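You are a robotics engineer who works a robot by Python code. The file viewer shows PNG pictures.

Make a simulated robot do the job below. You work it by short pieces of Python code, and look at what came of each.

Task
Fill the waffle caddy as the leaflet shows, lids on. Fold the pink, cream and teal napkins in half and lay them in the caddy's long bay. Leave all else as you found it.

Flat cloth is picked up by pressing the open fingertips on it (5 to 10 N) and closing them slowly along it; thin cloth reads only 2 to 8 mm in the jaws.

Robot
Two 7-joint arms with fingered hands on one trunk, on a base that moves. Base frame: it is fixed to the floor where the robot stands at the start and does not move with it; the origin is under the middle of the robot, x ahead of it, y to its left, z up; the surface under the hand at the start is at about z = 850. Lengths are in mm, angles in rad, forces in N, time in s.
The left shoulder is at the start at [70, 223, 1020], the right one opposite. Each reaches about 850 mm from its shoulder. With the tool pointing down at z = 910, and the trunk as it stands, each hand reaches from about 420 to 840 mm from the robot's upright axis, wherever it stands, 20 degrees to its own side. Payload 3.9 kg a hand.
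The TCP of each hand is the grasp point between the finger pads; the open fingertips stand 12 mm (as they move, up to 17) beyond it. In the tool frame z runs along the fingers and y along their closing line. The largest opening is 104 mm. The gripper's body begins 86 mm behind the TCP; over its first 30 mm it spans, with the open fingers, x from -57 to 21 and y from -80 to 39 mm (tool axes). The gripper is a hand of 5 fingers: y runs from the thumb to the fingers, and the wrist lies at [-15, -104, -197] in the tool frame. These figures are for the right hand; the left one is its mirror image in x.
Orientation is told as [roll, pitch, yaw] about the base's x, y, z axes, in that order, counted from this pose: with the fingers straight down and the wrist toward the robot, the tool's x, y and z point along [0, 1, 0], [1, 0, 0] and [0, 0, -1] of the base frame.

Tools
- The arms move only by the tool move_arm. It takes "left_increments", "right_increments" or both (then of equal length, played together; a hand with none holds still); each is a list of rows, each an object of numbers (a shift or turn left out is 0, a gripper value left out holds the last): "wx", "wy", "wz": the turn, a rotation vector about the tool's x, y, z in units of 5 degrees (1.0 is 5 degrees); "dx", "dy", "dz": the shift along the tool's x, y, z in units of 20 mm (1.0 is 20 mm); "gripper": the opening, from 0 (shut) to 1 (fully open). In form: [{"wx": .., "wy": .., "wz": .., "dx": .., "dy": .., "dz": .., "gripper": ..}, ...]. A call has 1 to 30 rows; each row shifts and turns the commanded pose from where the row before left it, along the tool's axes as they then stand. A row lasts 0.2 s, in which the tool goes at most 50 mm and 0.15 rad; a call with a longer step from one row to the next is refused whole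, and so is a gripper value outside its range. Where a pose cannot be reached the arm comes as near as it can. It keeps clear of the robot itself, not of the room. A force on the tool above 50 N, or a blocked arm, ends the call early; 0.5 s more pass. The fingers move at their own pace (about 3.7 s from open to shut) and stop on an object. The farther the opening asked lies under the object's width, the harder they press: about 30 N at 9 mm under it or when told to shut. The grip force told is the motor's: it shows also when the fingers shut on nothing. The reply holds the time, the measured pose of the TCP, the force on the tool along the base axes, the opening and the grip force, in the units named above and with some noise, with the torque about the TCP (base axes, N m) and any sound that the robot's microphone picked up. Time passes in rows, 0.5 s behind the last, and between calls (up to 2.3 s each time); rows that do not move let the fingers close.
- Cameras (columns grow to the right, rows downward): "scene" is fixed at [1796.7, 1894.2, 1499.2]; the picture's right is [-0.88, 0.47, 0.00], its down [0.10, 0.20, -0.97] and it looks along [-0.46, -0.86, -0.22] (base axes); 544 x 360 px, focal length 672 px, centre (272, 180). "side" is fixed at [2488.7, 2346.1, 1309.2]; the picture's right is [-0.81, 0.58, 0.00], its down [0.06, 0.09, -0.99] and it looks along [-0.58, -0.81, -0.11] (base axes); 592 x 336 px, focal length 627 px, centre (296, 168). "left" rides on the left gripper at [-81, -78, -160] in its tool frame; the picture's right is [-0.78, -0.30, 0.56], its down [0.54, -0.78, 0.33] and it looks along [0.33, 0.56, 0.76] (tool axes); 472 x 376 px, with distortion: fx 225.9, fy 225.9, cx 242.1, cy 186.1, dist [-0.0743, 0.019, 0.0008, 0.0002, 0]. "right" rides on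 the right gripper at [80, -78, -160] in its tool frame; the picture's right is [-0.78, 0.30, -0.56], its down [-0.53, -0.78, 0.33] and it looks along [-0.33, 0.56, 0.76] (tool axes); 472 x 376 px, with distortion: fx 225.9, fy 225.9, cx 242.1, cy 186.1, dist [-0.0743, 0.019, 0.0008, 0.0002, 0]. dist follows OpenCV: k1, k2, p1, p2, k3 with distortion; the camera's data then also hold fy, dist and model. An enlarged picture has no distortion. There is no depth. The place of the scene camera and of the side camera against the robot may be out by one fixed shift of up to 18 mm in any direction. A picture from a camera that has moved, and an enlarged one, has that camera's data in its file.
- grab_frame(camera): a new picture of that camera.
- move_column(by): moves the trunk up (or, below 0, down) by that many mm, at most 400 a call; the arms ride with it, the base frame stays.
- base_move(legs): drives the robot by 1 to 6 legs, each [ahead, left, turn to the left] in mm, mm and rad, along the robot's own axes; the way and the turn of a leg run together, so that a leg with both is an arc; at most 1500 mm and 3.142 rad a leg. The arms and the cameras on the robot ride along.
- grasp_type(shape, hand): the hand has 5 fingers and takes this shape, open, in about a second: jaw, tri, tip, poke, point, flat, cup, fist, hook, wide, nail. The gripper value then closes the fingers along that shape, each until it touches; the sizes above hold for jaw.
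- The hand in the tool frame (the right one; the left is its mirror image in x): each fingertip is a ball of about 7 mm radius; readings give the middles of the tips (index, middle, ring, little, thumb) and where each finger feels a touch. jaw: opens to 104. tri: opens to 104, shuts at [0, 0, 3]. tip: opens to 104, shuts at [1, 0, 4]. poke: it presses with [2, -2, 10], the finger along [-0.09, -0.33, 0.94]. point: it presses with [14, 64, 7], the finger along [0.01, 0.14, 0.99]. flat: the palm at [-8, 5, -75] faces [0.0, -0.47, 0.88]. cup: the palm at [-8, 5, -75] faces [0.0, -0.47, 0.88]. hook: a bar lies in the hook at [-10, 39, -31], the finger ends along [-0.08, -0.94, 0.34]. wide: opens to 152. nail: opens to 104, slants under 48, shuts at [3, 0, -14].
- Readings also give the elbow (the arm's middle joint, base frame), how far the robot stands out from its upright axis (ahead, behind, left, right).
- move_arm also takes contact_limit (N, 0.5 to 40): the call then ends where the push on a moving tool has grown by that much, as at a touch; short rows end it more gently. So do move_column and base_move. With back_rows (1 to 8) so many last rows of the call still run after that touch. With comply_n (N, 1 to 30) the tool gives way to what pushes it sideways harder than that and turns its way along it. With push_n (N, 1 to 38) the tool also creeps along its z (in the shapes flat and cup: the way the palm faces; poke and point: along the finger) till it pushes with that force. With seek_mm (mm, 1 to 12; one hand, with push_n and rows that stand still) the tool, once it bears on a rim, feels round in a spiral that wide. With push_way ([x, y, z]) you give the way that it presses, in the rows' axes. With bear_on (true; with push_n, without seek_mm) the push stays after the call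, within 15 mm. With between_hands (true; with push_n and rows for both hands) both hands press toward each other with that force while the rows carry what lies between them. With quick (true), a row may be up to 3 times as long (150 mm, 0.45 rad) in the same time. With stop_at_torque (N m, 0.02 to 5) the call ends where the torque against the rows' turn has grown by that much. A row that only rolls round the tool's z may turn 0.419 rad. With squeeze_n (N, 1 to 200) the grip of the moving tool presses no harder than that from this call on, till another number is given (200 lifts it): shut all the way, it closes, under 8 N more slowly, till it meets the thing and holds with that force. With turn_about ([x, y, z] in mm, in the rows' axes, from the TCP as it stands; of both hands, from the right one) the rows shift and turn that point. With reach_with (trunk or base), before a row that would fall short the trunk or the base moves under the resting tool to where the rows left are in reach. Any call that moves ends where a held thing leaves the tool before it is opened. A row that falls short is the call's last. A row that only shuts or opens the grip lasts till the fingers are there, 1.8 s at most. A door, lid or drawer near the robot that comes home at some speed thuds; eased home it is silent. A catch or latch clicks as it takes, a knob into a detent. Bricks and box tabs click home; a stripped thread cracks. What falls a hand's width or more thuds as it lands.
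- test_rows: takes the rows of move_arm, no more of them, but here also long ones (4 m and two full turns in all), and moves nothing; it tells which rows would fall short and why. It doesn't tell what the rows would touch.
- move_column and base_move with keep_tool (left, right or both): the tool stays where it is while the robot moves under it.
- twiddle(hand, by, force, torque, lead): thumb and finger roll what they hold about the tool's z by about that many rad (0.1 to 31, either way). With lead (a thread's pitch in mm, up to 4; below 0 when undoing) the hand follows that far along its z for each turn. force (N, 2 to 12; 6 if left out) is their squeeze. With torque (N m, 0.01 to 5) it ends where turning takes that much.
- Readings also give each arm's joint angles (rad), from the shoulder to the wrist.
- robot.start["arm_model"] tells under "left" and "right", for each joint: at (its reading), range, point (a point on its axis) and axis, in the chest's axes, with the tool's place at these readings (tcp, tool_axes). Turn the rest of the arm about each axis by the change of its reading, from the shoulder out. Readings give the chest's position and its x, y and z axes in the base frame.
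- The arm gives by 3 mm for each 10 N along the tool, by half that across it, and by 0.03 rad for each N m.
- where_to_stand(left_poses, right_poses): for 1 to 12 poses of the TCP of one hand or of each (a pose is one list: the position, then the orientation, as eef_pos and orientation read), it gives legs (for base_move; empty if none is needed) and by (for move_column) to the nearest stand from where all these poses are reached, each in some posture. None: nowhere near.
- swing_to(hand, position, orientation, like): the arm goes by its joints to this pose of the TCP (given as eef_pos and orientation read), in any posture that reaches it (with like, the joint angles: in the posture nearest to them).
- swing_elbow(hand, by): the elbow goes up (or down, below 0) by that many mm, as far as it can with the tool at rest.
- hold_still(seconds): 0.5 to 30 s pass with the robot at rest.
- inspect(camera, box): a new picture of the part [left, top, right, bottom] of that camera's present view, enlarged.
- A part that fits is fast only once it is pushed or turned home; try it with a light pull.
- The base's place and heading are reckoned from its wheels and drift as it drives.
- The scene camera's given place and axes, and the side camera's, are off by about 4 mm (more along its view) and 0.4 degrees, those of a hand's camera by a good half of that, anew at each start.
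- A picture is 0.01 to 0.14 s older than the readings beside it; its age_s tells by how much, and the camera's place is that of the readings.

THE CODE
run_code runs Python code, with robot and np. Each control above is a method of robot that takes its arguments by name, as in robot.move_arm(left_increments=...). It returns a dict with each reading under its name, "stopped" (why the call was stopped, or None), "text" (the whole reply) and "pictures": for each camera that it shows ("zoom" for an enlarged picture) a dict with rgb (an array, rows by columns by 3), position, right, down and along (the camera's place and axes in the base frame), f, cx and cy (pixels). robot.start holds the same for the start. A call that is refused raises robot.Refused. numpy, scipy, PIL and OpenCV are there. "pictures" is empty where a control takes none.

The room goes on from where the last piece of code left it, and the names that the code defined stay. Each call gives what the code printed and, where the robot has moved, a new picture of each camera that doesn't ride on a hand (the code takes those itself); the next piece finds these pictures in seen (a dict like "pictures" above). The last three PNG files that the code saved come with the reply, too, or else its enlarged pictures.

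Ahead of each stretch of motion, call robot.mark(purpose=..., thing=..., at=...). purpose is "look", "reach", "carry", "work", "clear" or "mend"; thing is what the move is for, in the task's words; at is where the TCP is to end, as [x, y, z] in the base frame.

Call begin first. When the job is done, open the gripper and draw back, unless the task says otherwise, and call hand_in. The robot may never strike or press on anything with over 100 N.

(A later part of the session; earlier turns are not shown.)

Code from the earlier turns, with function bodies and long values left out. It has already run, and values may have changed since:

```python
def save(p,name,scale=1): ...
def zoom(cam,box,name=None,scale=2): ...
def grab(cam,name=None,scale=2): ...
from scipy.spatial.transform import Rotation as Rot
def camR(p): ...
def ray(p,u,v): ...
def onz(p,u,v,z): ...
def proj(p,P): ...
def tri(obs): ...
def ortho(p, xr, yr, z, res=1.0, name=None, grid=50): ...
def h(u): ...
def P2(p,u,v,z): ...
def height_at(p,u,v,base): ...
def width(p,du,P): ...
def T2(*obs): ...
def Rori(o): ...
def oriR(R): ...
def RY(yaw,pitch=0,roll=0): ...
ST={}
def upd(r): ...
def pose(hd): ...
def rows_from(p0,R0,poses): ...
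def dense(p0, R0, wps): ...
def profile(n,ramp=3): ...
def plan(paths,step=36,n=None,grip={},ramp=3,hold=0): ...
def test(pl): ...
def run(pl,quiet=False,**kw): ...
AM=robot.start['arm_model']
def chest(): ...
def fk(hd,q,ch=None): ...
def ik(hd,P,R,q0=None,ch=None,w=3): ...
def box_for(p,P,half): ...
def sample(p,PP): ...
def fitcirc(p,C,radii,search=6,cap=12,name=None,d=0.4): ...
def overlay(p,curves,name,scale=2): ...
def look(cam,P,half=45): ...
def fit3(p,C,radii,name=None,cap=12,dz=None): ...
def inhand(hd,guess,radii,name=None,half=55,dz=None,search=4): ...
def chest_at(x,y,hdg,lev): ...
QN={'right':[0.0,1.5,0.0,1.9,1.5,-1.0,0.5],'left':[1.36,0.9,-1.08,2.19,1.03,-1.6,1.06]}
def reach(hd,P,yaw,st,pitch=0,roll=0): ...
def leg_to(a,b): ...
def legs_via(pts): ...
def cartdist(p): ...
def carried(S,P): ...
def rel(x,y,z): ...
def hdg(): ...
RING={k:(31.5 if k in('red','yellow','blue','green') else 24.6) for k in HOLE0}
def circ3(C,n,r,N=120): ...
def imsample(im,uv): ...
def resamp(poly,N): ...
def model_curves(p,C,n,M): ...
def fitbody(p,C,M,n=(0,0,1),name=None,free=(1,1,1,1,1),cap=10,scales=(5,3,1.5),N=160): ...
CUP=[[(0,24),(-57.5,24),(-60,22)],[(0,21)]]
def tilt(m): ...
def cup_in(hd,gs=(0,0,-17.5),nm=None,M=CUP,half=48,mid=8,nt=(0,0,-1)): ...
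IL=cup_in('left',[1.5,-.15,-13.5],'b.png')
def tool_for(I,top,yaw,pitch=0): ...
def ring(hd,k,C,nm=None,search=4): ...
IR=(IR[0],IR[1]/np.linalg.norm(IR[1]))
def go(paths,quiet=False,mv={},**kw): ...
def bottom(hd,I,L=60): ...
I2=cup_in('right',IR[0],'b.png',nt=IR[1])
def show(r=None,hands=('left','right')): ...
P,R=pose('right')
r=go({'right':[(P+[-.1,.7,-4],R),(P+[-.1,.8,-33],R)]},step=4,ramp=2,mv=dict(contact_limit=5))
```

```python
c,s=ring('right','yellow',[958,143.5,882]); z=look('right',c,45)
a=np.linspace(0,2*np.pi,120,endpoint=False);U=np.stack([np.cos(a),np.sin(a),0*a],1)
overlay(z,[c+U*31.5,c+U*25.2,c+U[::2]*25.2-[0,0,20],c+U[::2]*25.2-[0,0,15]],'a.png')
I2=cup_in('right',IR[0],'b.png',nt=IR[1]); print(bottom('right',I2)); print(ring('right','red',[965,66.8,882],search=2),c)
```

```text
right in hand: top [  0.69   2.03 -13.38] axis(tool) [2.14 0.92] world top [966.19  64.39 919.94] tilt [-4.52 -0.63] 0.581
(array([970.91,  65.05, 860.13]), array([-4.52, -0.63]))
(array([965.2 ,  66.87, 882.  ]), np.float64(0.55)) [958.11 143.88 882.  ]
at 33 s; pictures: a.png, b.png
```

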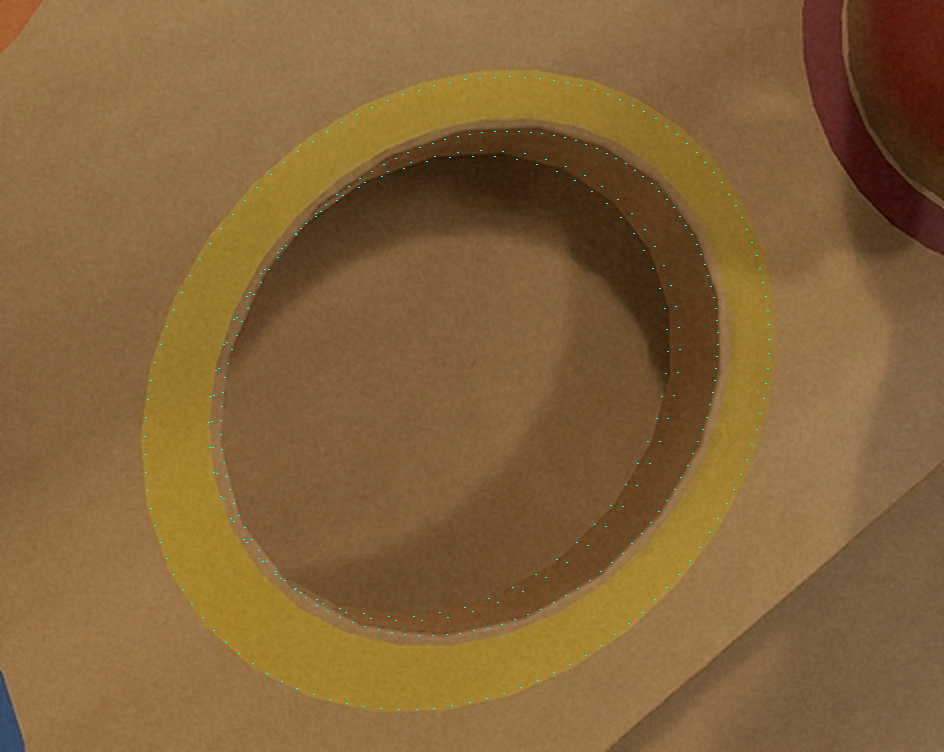

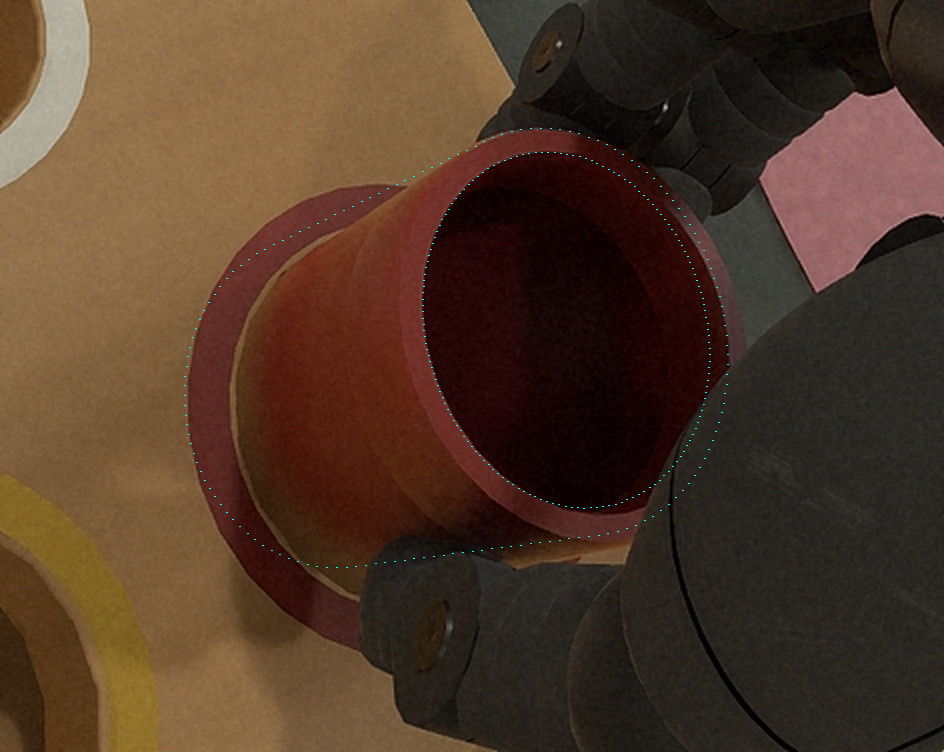

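```python
robot.mark(purpose='clear',thing='red cup',at=[955,75,965])
r=upd(robot.move_arm(right_increments=[dict(gripper=62/104)]))
P,R=pose('right')
r=go({'right':[(P+[0,0,35],R),(P+[-12,12,62],RY(-50))]},step=22,grip={'right':72})
z=look('right',[965,67,915],50); c,s=fitcirc(z,[965,67,923],[24,21],search=3); print(c,s,fit3(z,c,[24,21],'a.png'))
print(fit3(look('right',[958,144,882],48),[958,144,882],[31.5]))
QN['right']=QN['left']
for yaw in (-56,-70,-85,-100):
    for q0 in (QN['left'],[0.5,1.0,-0.3,2.2,1.2,-1.2,0.8],[0.,0.7,0.3,2.2,1.2,-1.2,0.8],[2.0,0.7,-1.8,2.2,1.2,-1.2,0.8]):
        q,e,m=ik('right',np.array([575,283,893.]),RY(yaw),q0,w=6); print(yaw,q,round(e,1),round(m,2),fk('right',q)[2][3].round())
```

```text
right [953.   77.5 968.3] ori [  0.    -0.11 -49.79] F [0.0, 0.1, -0.1] T [-0.02, -0.02, -0.01] open 73.3 grip 0.1 q [-0.84, 2.24, 0.51, 1.75, 1.44, -0.52, 0.78] elbow [641.0, 285.0, 1306.0]
t 36.0 base [928.4, 708.7, -0.98] out [610.0, 370.0, 540.0, 550.0]
[965.8   65.82 923.  ] 0.8432332277297974 (array([965.79,  66.35, 923.91]), np.float64(0.846))
(array([958.35, 143.62, 884.82]), np.float64(0.712))
-56 [ 0.52  2.28 -1.62  2.14  0.93  0.25  0.61] 0.0 0.28 [ 486.  500. 1359.]
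-56 [ 0.42  2.28 -1.59  2.14  1.09  0.31  0.48] 0.0 0.29 [ 496.  485. 1367.]
-56 [-0.7   0.44  1.26  2.14  1.31 -1.48 -0.52] 0.0 0.37 [519. 637. 966.]
-56 [ 0.96  2.32 -1.77  2.14  2.41 -0.21 -0.99] 0.0 0.25 [ 451.  567. 1306.]
-70 [ 0.83  2.32 -1.73  2.23  0.37 -0.07  1.28] 0.0 0.25 [ 461.  553. 1328.]
-70 [ 0.84  2.32 -1.74  2.23  0.47 -0.07  1.18] 0.0 0.24 [ 460.  555. 1326.]
-70 [-0.7   0.39  1.25  2.23  1.14 -1.43 -0.27] 0.0 0.28 [529. 650. 960.]
-70 [ 0.84  2.32 -1.74  2.23  0.53 -0.07  1.11] 0.0 0.24 [ 460.  556. 1325.]
-85 [ 0.67  2.3  -1.67  2.32 -0.13 -0.31  2.05] 0.1 0.19 [ 474.  527. 1347.]
-85 [ 0.66  2.3  -1.66  2.32 -0.14 -0.31  2.07] 0.1 0.19 [ 474.  526. 1348.]
-85 [-0.7   0.36  1.21  2.32  0.94 -1.42  0.03] 0.0 0.19 [535. 657. 956.]
-85 [ 0.73  2.31 -1.69  2.32 -0.   -0.31  1.9 ] 0.1 0.19 [ 468.  537. 1339.]
-100 [ 0.67  2.28 -1.63  2.39  0.13 -0.55  2.03] 0.1 0.12 [ 471.  521. 1341.]
-100 [ 0.64  2.27 -1.62  2.39  0.11 -0.55  2.08] 0.1 0.12 [ 474.  516. 1344.]
-100 [-0.7   0.36  1.14  2.39  0.73 -1.47  0.34] 0.0 0.12 [536. 656. 955.]
-100 [ 0.73  2.28 -1.66  2.39  0.19 -0.56  1.96] 0.1 0.12 [ 466.  530. 1334.]
at 36 s; pictures: scene, side, a.png
```

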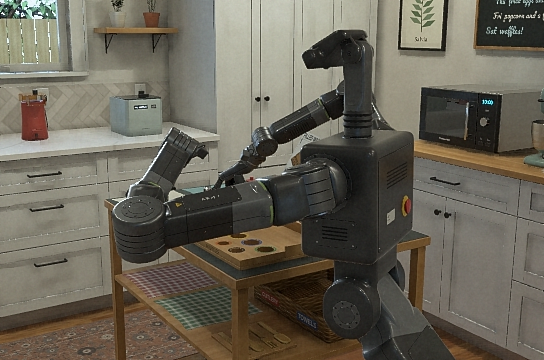

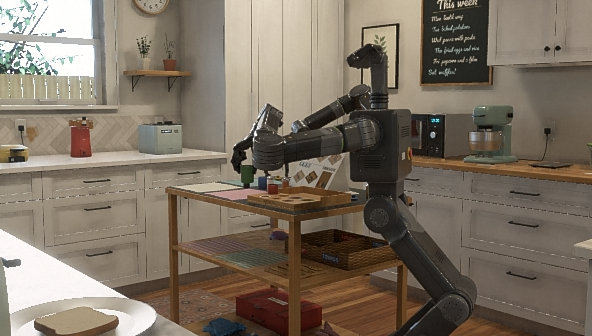

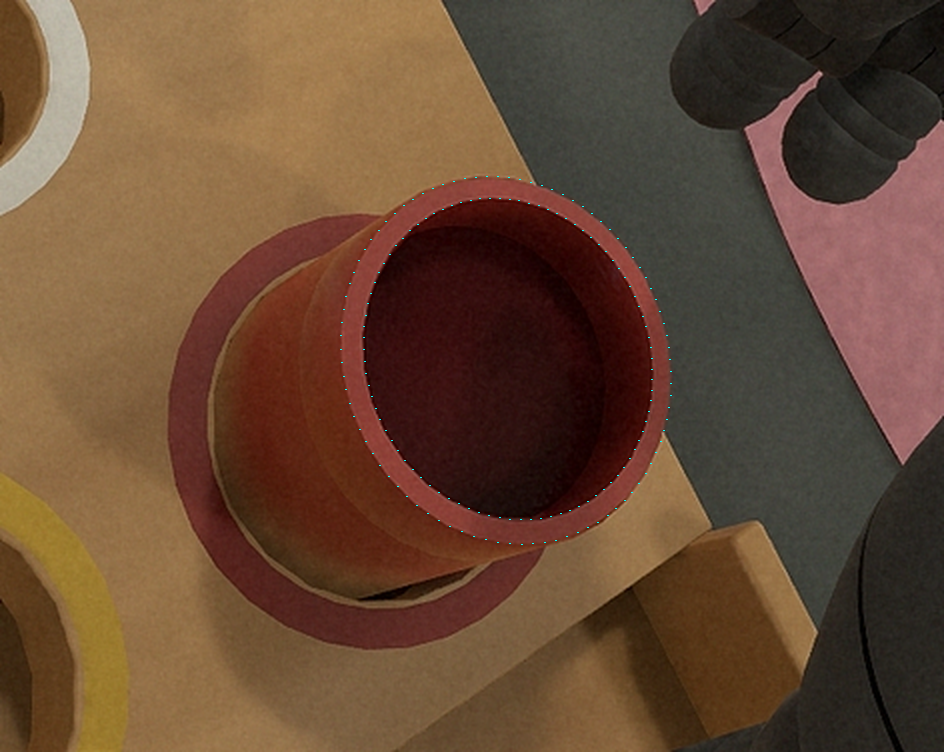

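```python
robot.mark(purpose='carry',thing='green cup (left hand); the right hand reaches for the yellow cup',at=[945,297,903])
P,R=tool_for(IL,[945,297,879+60+22],-100)
r=go({'right':[([800,215,990],RY(-58)),([620,280,975],RY(-68)),([577,283,950],RY(-70))],'left':[(P+[60,25,35],None if False else RY(-92)),(P,R)]},step=40,grip={'right':78})
z=look('right',[575,283,905],55); c,s=fitcirc(z,[575,283,914],[24,21],search=12); print('yellow cup',c,s,fitbody(z,c,CUP,name='a.png'))
for k,C in dict(green=[945,297],blue=[952,220],black=[1021,265]).items():
    c,s=ring('left',k,C+[879],'b.png' if k=='green' else None,search=6); print(k,c,s,fit3(look('left',c,48),c,[RING[k]]))
print(bottom('left',IL))
I2=cup_in('left',IL[0],'c.png',nt=IL[1]); print(bottom('left',I2))
```

```text
left_touch : [[-6.8, 20.9, 4.0], [6.7, 19.4, 4.0], None, None, [-0.8, -25.8, 2.6]]
right [576.3 283.5 949.6] ori [  0.17   0.   -70.07] F [0.1, 0.0, -0.3] T [-0.01, 0.0, 0.0] open 79.3 grip 0.1 q [-0.63, 0.48, 1.39, 2.29, 1.22, -1.64, -0.18] elbow [519.0, 614.0, 960.0]
left [943.8 295.1 946. ] ori [  0.4   -0.97 -99.81] F [-0.1, 0.2, -1.7] T [-0.03, -0.01, 0.01] open 36.4 grip 17.0 q [1.43, -0.11, -1.56, 1.71, 0.81, -1.31, 1.11] elbow [1256.0, 521.0, 1128.0]
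t 40.3 base [928.4, 708.7, -0.98] out [410.0, 370.0, 280.0, 600.0]
yellow cup [569.78 274.93 914.  ] 0.8805993795394897 (array([569.7 , 274.65, 913.5 ]), array([-0.  , -0.01,  1.  ]), np.float64(0.884))
green [948.81 293.84 879.  ] 0.6 (array([948.55, 293.98, 879.79]), np.float64(0.603))
blue [955.63 218.37 879.  ] 0.48 (array([956.13, 216.27, 876.71]), np.float64(0.481))
black [1029.1   267.11  879.  ] 0.34 (array([1028.79,  267.3 ,  879.41]), np.float64(0.327))
(array([944.47, 296.32, 901.07]), array([0.06, 0.26]))
left in hand: top [  0.25  -1.62 -15.38] axis(tool) [-0.19 -0.76] world top [944.26 296.93 961.35] tilt [-0.17  0.24] 0.593
(array([944.44, 296.67, 901.35]), array([-0.17,  0.24]))
at 40 s; pictures: scene, side, a.png, b.png, c.png
```

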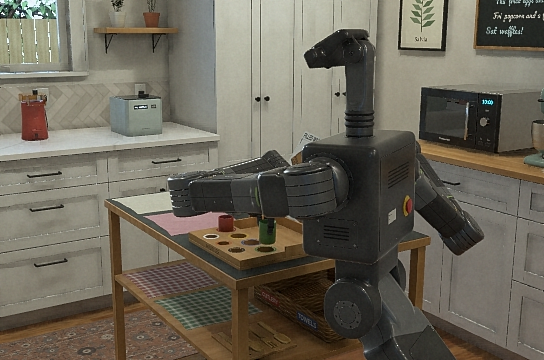

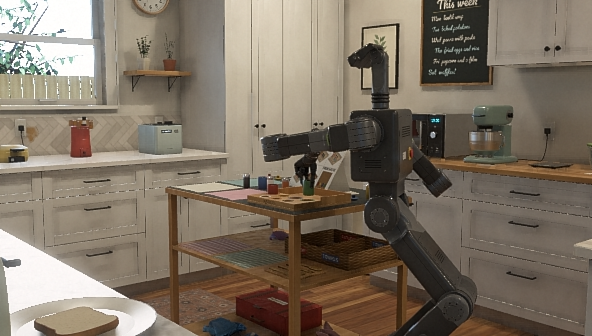

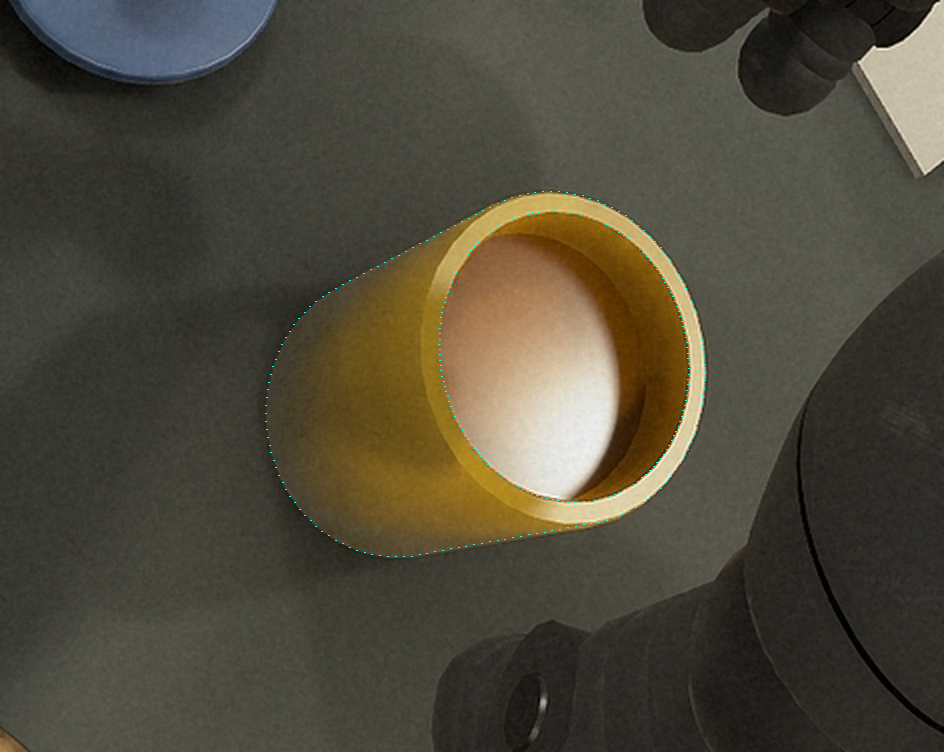

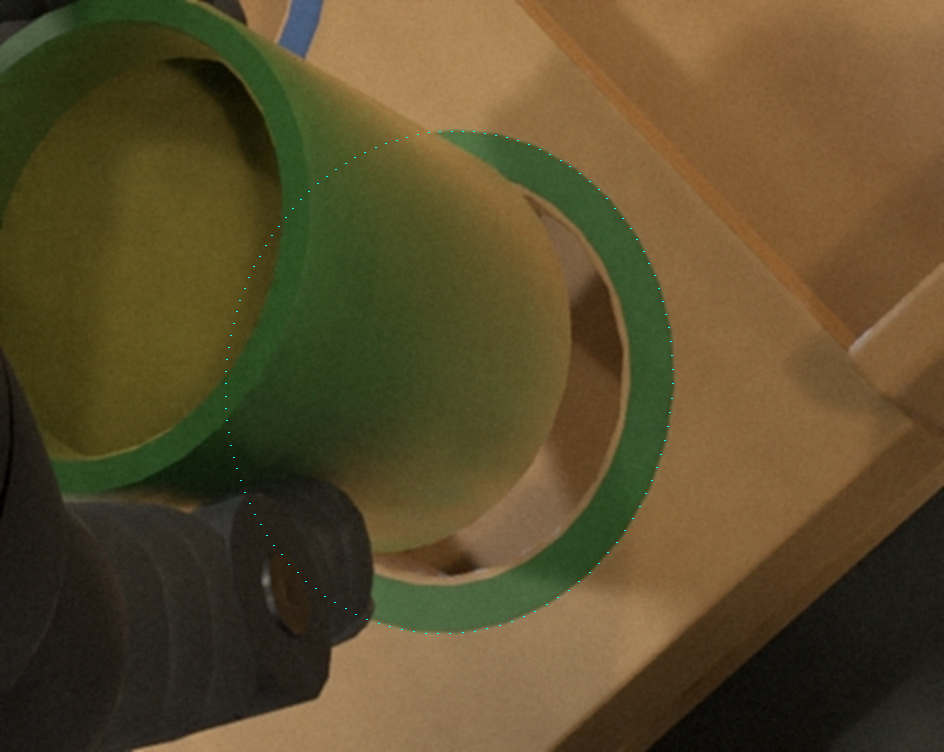

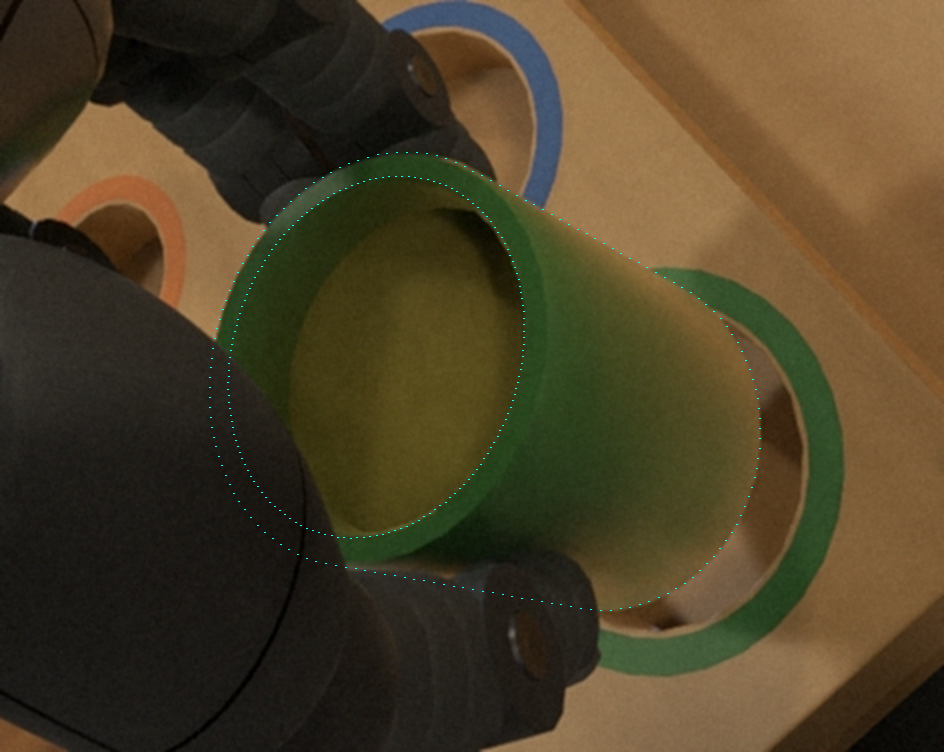

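```python
P,R=pose('left'); d=np.array([948.7-944.45,294-296.5,0])
Rr=RY(-70); Pr=np.array([569.7,274.7,913.5])-Rr@[1.0,-0.7,-20]
r=go({'left':[(P+d+[0,0,-9],R),(P+d+[0,0,-16],R)],'right':[(Pr+[0,0,32],Rr),(Pr,Rr)]},step=18,grip={'right':68})
print(ring('left','green',[948.7,294,879.5],search=2),bottom('left',IL))
```

```text
left_touch : [[-7.1, 21.0, 4.5], [6.8, 19.6, 4.5], None, None, [0.0, -26.1, 3.2]]
left [948.2 292.4 930. ] ori [  0.52  -0.97 -99.81] F [-0.1, 0.0, -1.6] T [0.0, -0.01, 0.0] open 36.4 grip 16.7 q [1.4, -0.1, -1.58, 1.7, 0.78, -1.29, 1.11] elbow [1258.0, 524.0, 1119.0]
right [569.3 273.2 893.3] ori [  0.17   0.11 -70.07] F [0.0, -0.1, 0.1] T [0.03, 0.01, 0.0] open 69.7 grip 0.0 q [-0.61, 0.4, 1.26, 2.21, 1.11, -1.51, -0.3] elbow [539.0, 631.0, 944.0]
t 41.8 base [928.4, 708.7, -0.98] out [410.0, 370.0, 280.0, 610.0]
(array([948.48, 294.05, 879.5 ]), np.float64(0.59)) (array([948.95, 293.61, 885.07]), array([-0.05,  0.28]))
at 42 s; pictures: scene, side, 192_zoom.png
```

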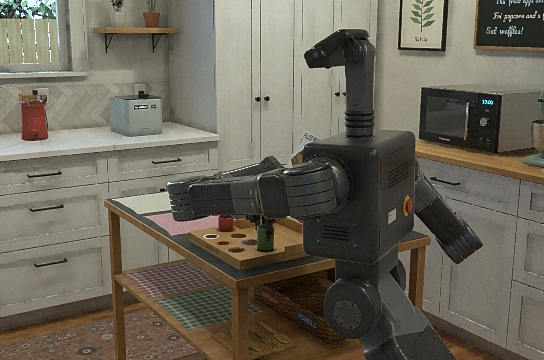

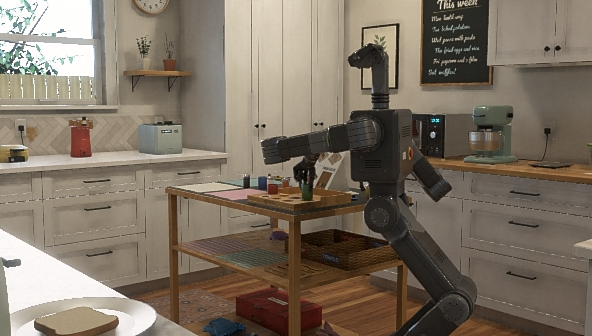

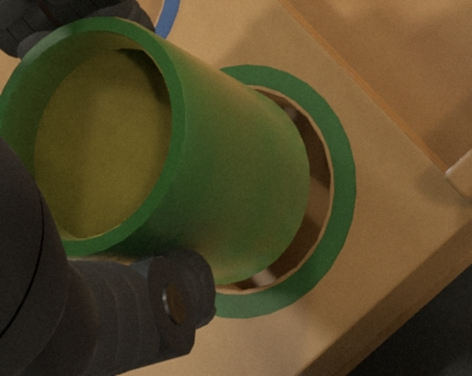

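```python
P,R=pose('left')
r=go({'left':[(P+[-.4,.3,-4],R),(P+[-.4,.3,-30],R)]},step=4,ramp=2,mv=dict(contact_limit=5))
print(bottom('left',IL))
```

```text
STOPPED: stopped in row 10 (left hand): the force on the tool changed by as much as was asked; the commanded pose now lies on the row's line, as far along as the tool got
   left_touch : [[-6.8, 21.2, 3.8], [7.4, 20.3, 3.9], None, None, [0.3, -26.6, 4.1]]
   stopped in row 10 (left hand) : the force on the tool changed by as much as was asked; the commanded pose now lies on the row's line, as far along as the tool got
left [948.1 293.1 904.8] ori [  0.4   -0.92 -99.81] F [0.0, -0.4, 0.4] T [0.02, 0.0, 0.0] open 36.4 grip 17.4 q [1.35, -0.1, -1.61, 1.68, 0.73, -1.26, 1.12] elbow [1256.0, 527.0, 1103.0]
t 44.4 base [928.4, 708.7, -0.98] out [410.0, 370.0, 280.0, 610.0]
(array([948.77, 294.37, 859.88]), array([0.05, 0.2 ]))
at 44 s; pictures: scene, side
```

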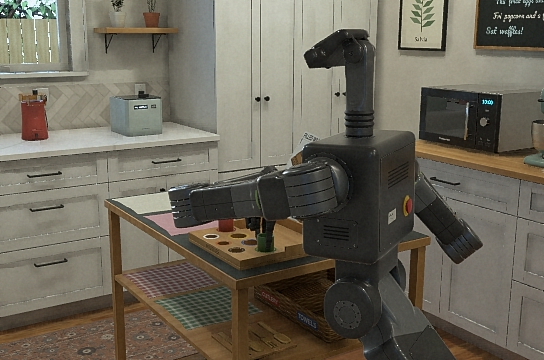

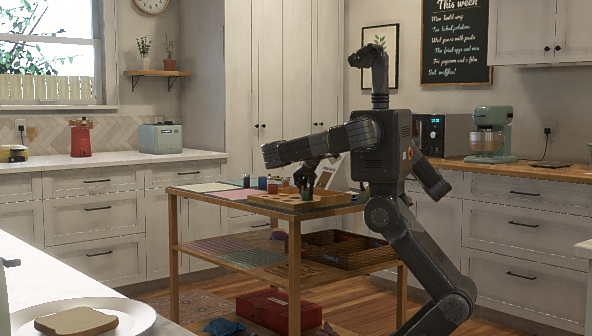

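```python
ZD=882
robot.mark(purpose='reach',thing='yellow cup (right hand); the left hand lets go of the green cup',at=[569,273,893])
r=upd(robot.move_arm(left_increments=[dict(gripper=64/104)],right_increments=[dict(gripper=0.3)],squeeze_n=18)); show(r)
IR=cup_in('right',[1,-.7,-20],'a.png')
robot.mark(purpose='carry',thing='yellow cup',at=[958,144,905])
Pl,Rl=pose('left'); P0,R0_=pose('right')
P,R=tool_for(IR,[958.3,143.7,884.7+60+22],-50)
pl=plan({'left':[(Pl+[0,0,45],Rl),(Pl+[50,15,85],RY(-96)),(rel(470,150,1010),RY(-75))],'right':[(P0+[0,0,55],R0_),(P0+[60,-5,95],RY(-66)),([820,215,995],RY(-56)),(P+[-15,10,18],R),(P,R)]},step=38,grip={'left':72})
r=test(pl)
print([round(np.linalg.norm(a[0]-b[0])) for a,b in zip(plan.last['left'],plan.last['right'])])
```

```text
left_mean force : [-0.01, -0.2, 0.25]
   right_mean force : [-0.07, 0.0, 0.1]
   right_touch : [[7.2, 22.9, 3.7], [-6.6, 20.4, 4.3], None, None, [0.4, -24.6, 2.6]]
left [948.1 293.2 904.7] ori [  0.4   -0.97 -99.81] F [0.0, -0.1, 0.1] T [0.01, 0.0, 0.0] open 65.5 grip 0.0 q [1.35, -0.1, -1.61, 1.68, 0.73, -1.26, 1.12] elbow [1257.0, 527.0, 1103.0]
right [569.3 273.4 893.2] ori [  0.17   0.   -70.07] F [-0.2, 0.1, 0.0] T [0.0, -0.01, 0.01] open 37.7 grip 17.8 q [-0.61, 0.4, 1.26, 2.21, 1.11, -1.51, -0.3] elbow [539.0, 631.0, 944.0]
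t 46.2 base [928.4, 708.7, -0.98] out [420.0, 370.0, 280.0, 610.0]
right in hand: top [  1.18  -1.67 -20.81] axis(tool) [ 0.18 -0.39] world top [569.78 275.35 914.01] tilt [-0.2  -0.49] 0.714
every row is in reach
left fingertips at the last pose, as now bent (base frame): [[1316.0, 361.0, 1006.0], [1333.0, 365.0, 1006.0], [1337.0, 414.0, 1067.0], [1348.0, 418.0, 1074.0], [1304.0, 439.0, 1008.0]]
right fingertips at the last pose, as now bent (base frame): [[982.0, 127.0, 942.0], [968.0, 116.0, 942.0], [936.0, 131.0, 1009.0], [926.0, 125.0, 1014.0], [939.0, 164.0, 943.0]]
[379, 379, 381, 377, 373, 370, 369, 370, 373, 378, 385, 396, 410, 426, 440, 446]
at 46 s; pictures: scene, side, a.png
```

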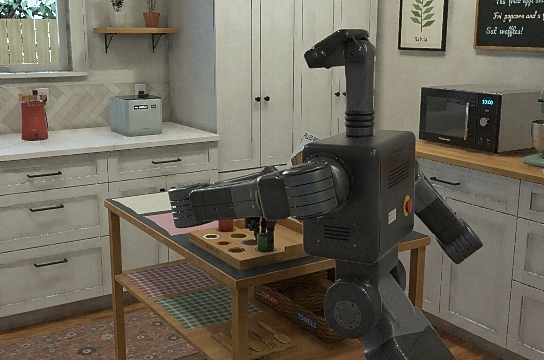

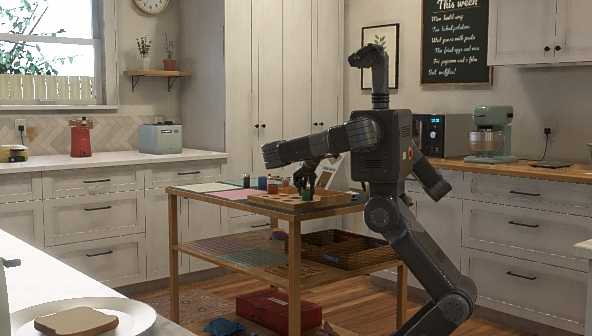

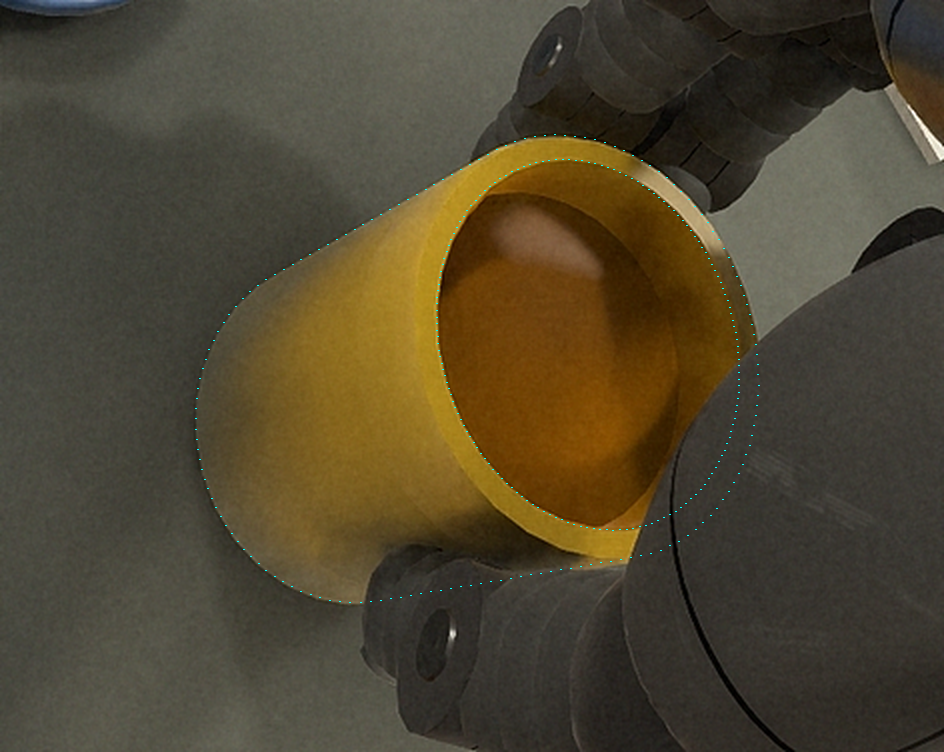

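```python
def simarm(hd,poses,q=None,k=0.0,sub=2):
    q=np.array(q if q is not None else ST[hd+'_joint angles'],float); out=[]; lo,hi=np.array(AM[hd]['range']).T
    for P,R,_ in poses:
        for it in range(4):
            p,r,pts=fk(hd,q); e=np.r_[P-p,300*Rot.from_matrix(R@r.T).as_rotvec()]
            J=np.zeros((6,7))
            for j in range(7):
                dq=np.zeros(7);dq[j]=1e-4;p2,r2,_=fk(hd,q+dq);J[:,j]=np.r_[p2-p,300*Rot.from_matrix(r2@r.T).as_rotvec()]/1e-4
            Jp=J.T@np.linalg.inv(J@J.T+25*np.eye(6)); q=np.clip(q+Jp@e*(0.6 if it<2 else 1),lo,hi)
        out.append((q.copy(),fk(hd,q)[2]))
    return out
for q,pts in simarm('right',plan.last['right'])[::2]: print(q,pts[3].round(),pts[5].round())
```

```text
[-0.61  0.41  1.27  2.21  1.12 -1.53 -0.28] [533. 627. 946.] [ 519.  366. 1099.]
[-0.62  0.53  1.38  2.25  1.22 -1.64 -0.17] [510. 602. 964.] [ 521.  366. 1153.]
[-0.58  0.67  1.3   2.37  1.25 -1.7   0.04] [495. 561. 979.] [ 579.  357. 1186.]
[-0.51  0.83  1.07  2.44  1.19 -1.64  0.25] [487. 510. 999.] [ 646.  337. 1190.]
[-0.39  1.07  0.75  2.42  1.12 -1.52  0.48] [ 482.  443. 1045.] [ 711.  310. 1192.]
[-0.19  1.52  0.28  2.31  1.13 -1.16  0.78] [ 489.  373. 1168.] [ 776.  279. 1190.]
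[-0.58  2.05  0.37  2.14  1.13 -0.68  1.08] [ 573.  321. 1303.] [ 835.  242. 1174.]
[-0.8   2.21  0.48  2.    1.08 -0.59  1.18] [ 627.  291. 1307.] [ 875.  216. 1149.]
at 46 s; pictures: none, as the robot has not moved
```

```python
r=run(pl)
OZ=dict(right=2.7,left=-2.5)
for k,C in dict(yellow=[958.3,143.7],blue=[951.7,220.5]).items():
    print(k,ring('right',k,C+[884.7],'a.png' if k=='yellow' else None,search=3))
IR=cup_in('right',IR[0],'b.png',nt=IR[1]); print(bottom('right',IR))
```

```text
right_touch : [[8.0, 21.6, 3.8], [-7.1, 21.0, 4.2], None, None, [-0.6, -25.5, 2.8]]
left [1314.1  400.5 1010.4] ori [  0.     0.11 -75.11] F [0.0, -0.1, -0.2] T [-0.01, -0.01, 0.0] open 73.3 grip 0.0 q [1.49, 0.89, -1.35, 2.07, 1.08, -1.29, 0.87] elbow [1448.0, 768.0, 1163.0]
right [959.1 141.1 946. ] ori [ -0.17  -0.23 -49.9 ] F [-0.3, 0.1, -1.8] T [-0.02, -0.06, 0.01] open 37.4 grip 17.6 q [-0.84, 2.21, 0.51, 1.98, 1.06, -0.6, 1.18] elbow [632.0, 287.0, 1302.0]
t 50.7 base [928.4, 708.7, -0.98] out [550.0, 370.0, 530.0, 560.0]
yellow (array([958.09, 143.58, 884.7 ]), np.float64(0.54))
blue (array([951.62, 219.58, 884.7 ]), np.float64(0.89))
right in hand: top [  1.66  -2.25 -21.13] axis(tool) [-0.23 -0.46] world top [958.92 143.99 967.11] tilt [0.45 0.08] 0.686
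(array([958.45, 143.91, 907.12]), array([0.45, 0.08]))
at 51 s; pictures: scene, side, a.png, b.png
```

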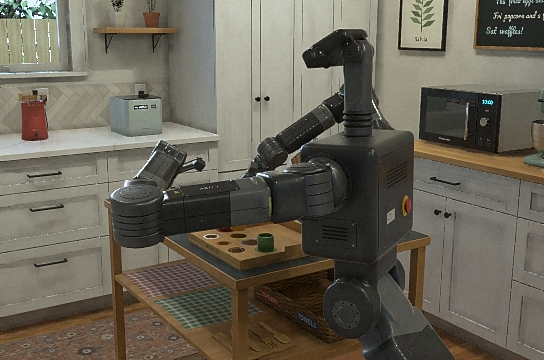

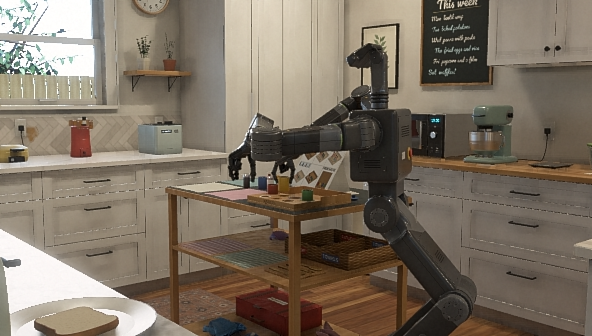

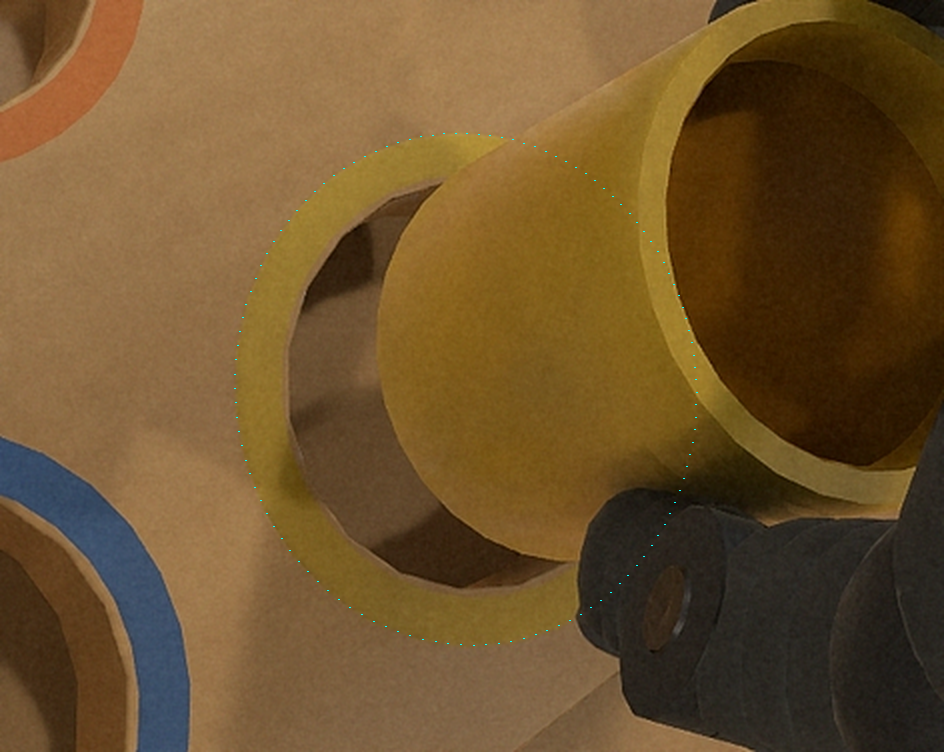

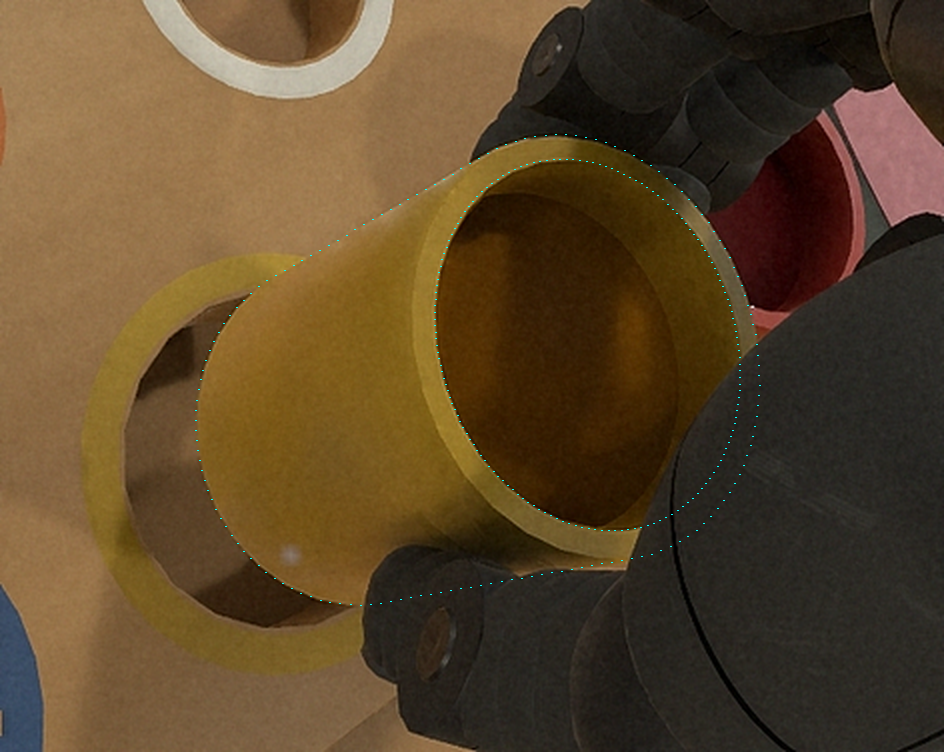

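```python
P,R=pose('right')
r=go({'right':[(P+[-.4,-.2,-8],R),(P+[-.4,-.2,-46],R)]},step=4.5,ramp=2,mv=dict(contact_limit=5))
print(bottom('right',IR))
p=grab('right','a.png')
```

```text
STOPPED: stopped in row 12 (right hand): the force on the tool changed by as much as was asked; the commanded pose now lies on the row's line, as far along as the tool got
   right_touch : [[8.1, 21.8, 3.8], [-7.4, 21.2, 4.6], None, None, [0.4, -25.0, 2.8]]
   stopped in row 12 (right hand) : the force on the tool changed by as much as was asked; the commanded pose now lies on the row's line, as far along as the tool got
right [958.3 140.9 904.9] ori [ -0.11  -0.11 -49.9 ] F [-0.3, -0.7, -0.3] T [0.03, -0.04, 0.02] open 37.2 grip 17.6 q [-0.98, 2.2, 0.55, 1.96, 0.9, -0.58, 1.3] elbow [639.0, 275.0, 1276.0]
t 53.8 base [928.4, 708.7, -0.98] out [550.0, 370.0, 530.0, 560.0]
(array([957.63, 143.79, 866.02]), array([ 0.48, -0.04]))
at 54 s; pictures: scene, side, a.png
```

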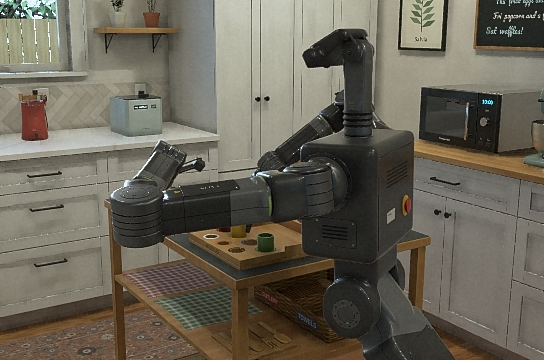

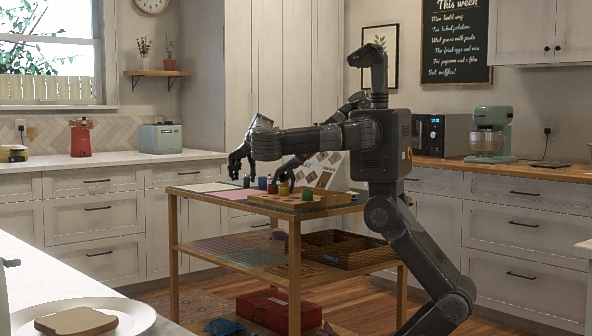

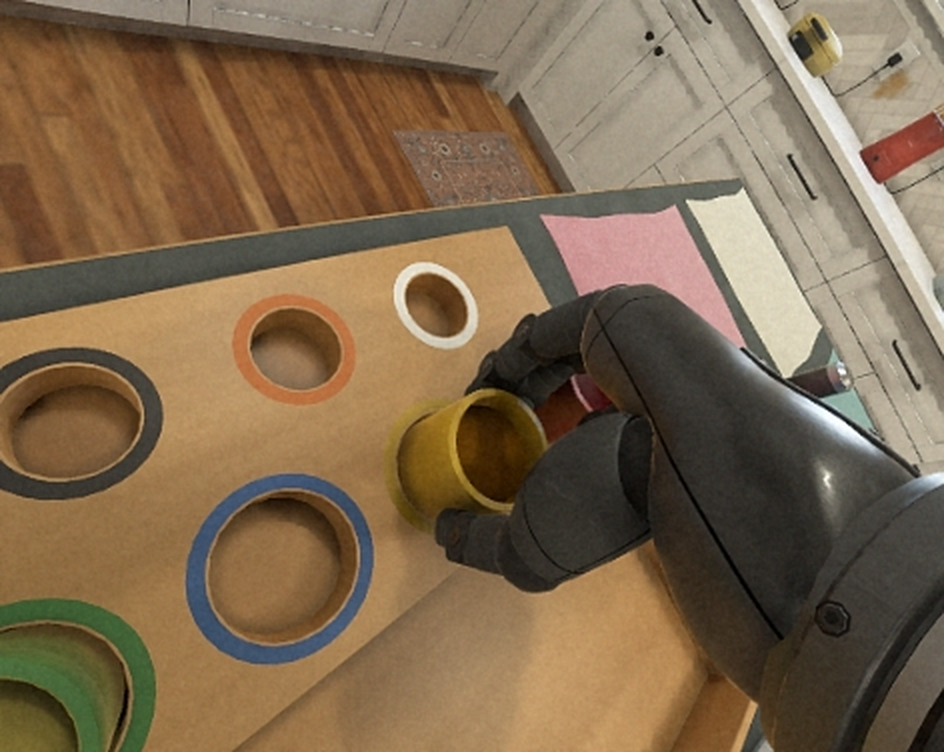

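```python
robot.mark(purpose='clear',thing='yellow cup',at=[950,150,960])
r=upd(robot.move_arm(right_increments=[dict(gripper=58/104)]))
robot.mark(purpose='reach',thing='green lid',at=[444,270,872])
P,R=pose('right')
pl=plan({'right':[(P+[0,0,40],R),(P+[-50,25,75],RY(-53)),([640,265,975],RY(-72)),([470,270,945],RY(-84)),([445,270,912],RY(-85))]},step=42,grip={'right':lambda s:(58 if s<.2 else 44)/104})
r=test(pl)
for q,pts in simarm('right',plan.last['right'])[::2]: print(q,pts[3].round(),pts[5].round())
```

```text
every row is in reach
right fingertips at the last pose, as now bent (base frame): [[457.0, 236.0, 907.0], [439.0, 235.0, 907.0], [419.0, 276.0, 966.0], [407.0, 276.0, 974.0], [442.0, 308.0, 907.0]]
[-0.96  2.2   0.54  1.95  0.93 -0.57  1.27] [ 639.  277. 1282.] [ 880.  211. 1111.]
[-0.74  2.16  0.47  2.03  1.12 -0.63  1.13] [ 613.  300. 1308.] [ 866.  220. 1162.]
[-0.4   1.85  0.26  2.23  1.1  -0.84  1.01] [ 526.  347. 1263.] [ 803.  258. 1177.]
[-0.25  1.08  0.53  2.39  1.   -1.51  0.56] [ 498.  425. 1040.] [ 738.  299. 1176.]
[-0.46  0.82  0.92  2.46  1.05 -1.64  0.36] [497. 503. 993.] [ 672.  335. 1175.]
[-0.56  0.64  1.21  2.42  1.12 -1.68  0.15] [505. 563. 973.] [ 604.  358. 1173.]
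[-0.61  0.56  1.39  2.28  1.15 -1.67 -0.03] [509. 594. 969.] [ 534.  366. 1167.]
[-0.64  0.52  1.49  2.09  1.14 -1.62 -0.19] [511. 610. 970.] [ 466.  371. 1151.]
[-0.64  0.48  1.49  1.94  1.11 -1.53 -0.32] [517. 618. 964.] [ 425.  373. 1117.]
at 55 s; pictures: scene, side
```

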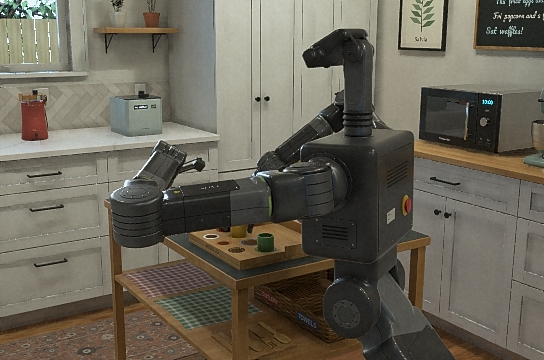

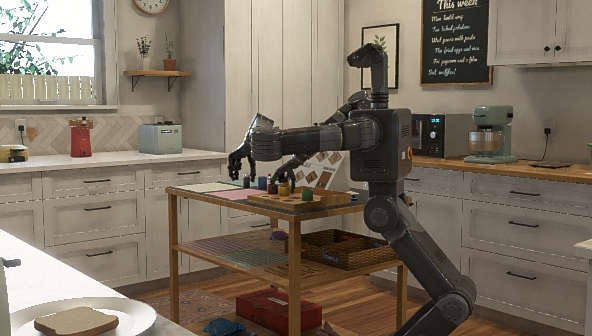

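```python
r=run(pl)
LID=[[(-15.8,23.3),(-16.5,24),(-19,24)],[(0,7),(-1,8),(-15.5,8)]]
z=look('right',[444,270,865],45); c,s=fitcirc(z,[444,270,860.5],[24],search=10); print(c,s)
c,m,s=fitbody(z,c+[0,0,17],LID,name='a.png',free=(1,1,1,0,0)); print(c,tilt(m),s); GL=c
```

```text
right [444.5 271.1 910.8] ori [  0.29  -0.17 -85.03] F [-0.1, 0.1, -0.2] T [-0.03, -0.02, 0.02] open 43.4 grip 0.1 q [-0.67, 0.48, 1.48, 1.93, 1.13, -1.49, -0.33] elbow [514.0, 626.0, 967.0]
t 60.4 base [928.4, 708.7, -0.98] out [540.0, 370.0, 530.0, 710.0]
[440.76 269.07 860.5 ] 0.756624162197113
[441.42 269.75 877.95] [0. 0.] 0.728
at 60 s; pictures: scene, side, a.png
```

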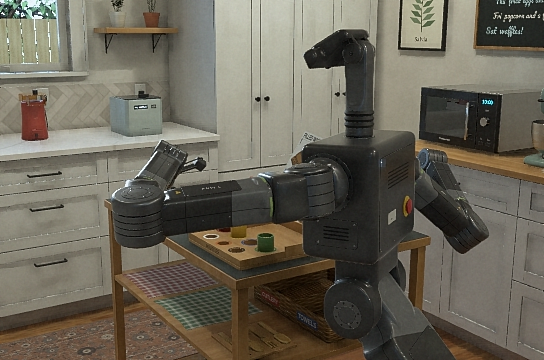

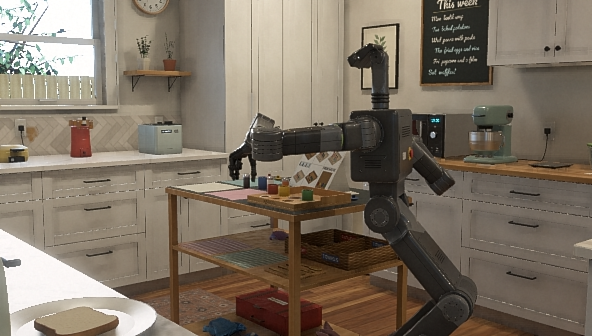

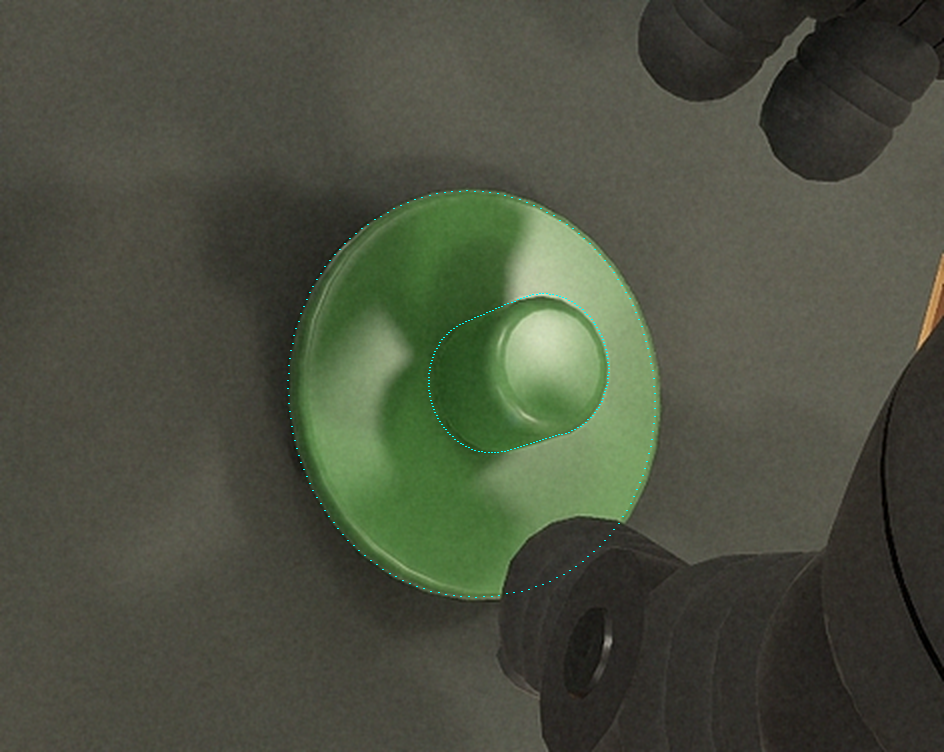

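```python
R=RY(-85); P=GL-R@[1.0,-1.3,0]; P[2]=872.3
r=go({'right':[(P+[0,0,18],R),(P,R)]},step=14,grip={'right':30})
print(ST['right_fingertips'])
r=upd(robot.move_arm(right_increments=[dict(gripper=0.0)],squeeze_n=15)); show(r,['right']); print(ST['right_fingertips'])
def lid_in(hd,I=None,nm=None,**k):
    gs,nt=I if I is not None else ((1,-1.3,-5.5) if hd=='right' else (0,-1,-0.5),(0,0,-1))
    return cup_in(hd,gs,nm,M=LID,half=40,mid=10,nt=nt)
IR=lid_in('right',nm='a.png')
```

```text
right_touch : [None, [-6.1, 20.3, 11.9], None, None, None]
right [440.8 268.1 873. ] ori [ -0.11  -0.11 -84.91] F [-0.3, -0.6, 2.5] T [-0.05, 0.02, 0.0] open 30.4 grip 0.0 q [-0.65, 0.43, 1.4, 1.88, 1.09, -1.4, -0.39] elbow [526.0, 630.0, 956.0]
t 61.5 base [928.4, 708.7, -0.98] out [540.0, 370.0, 530.0, 720.0]
[[8.1, 22.2, 3.7], [-8.9, 22.0, 3.4], [-25.4, -6.8, -54.7], [-36.1, -8.0, -62.7], [0.1, -23.5, 3.9]]
   right_mean force : [-0.17, -0.27, 2.06]
   right_touch : [[7.1, 10.7, 5.3], [-1.5, 2.7, 1.4], None, None, [2.1, -5.7, 2.3]]
right [441.2 268.6 872.3] ori [ -0.11   0.   -84.97] F [-0.6, 0.3, 1.1] T [-0.03, -0.02, 0.01] open 13.3 grip 9.8 q [-0.64, 0.43, 1.4, 1.88, 1.09, -1.41, -0.39] elbow [526.0, 630.0, 956.0]
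t 63.6 base [928.4, 708.7, -0.98] out [540.0, 370.0, 530.0, 720.0]
[[7.5, 14.8, 2.6], [-9.9, 1.2, 0.9], [-24.9, -6.2, -60.8], [-36.7, -6.9, -66.9], [0.2, -11.9, 0.8]]
right in hand: top [-0.19  4.77  1.24] axis(tool) [3.35 1.81] world top [441.42 263.83 871.06] tilt [-3.38  1.52] 0.609
at 64 s; pictures: scene, side, a.png
```

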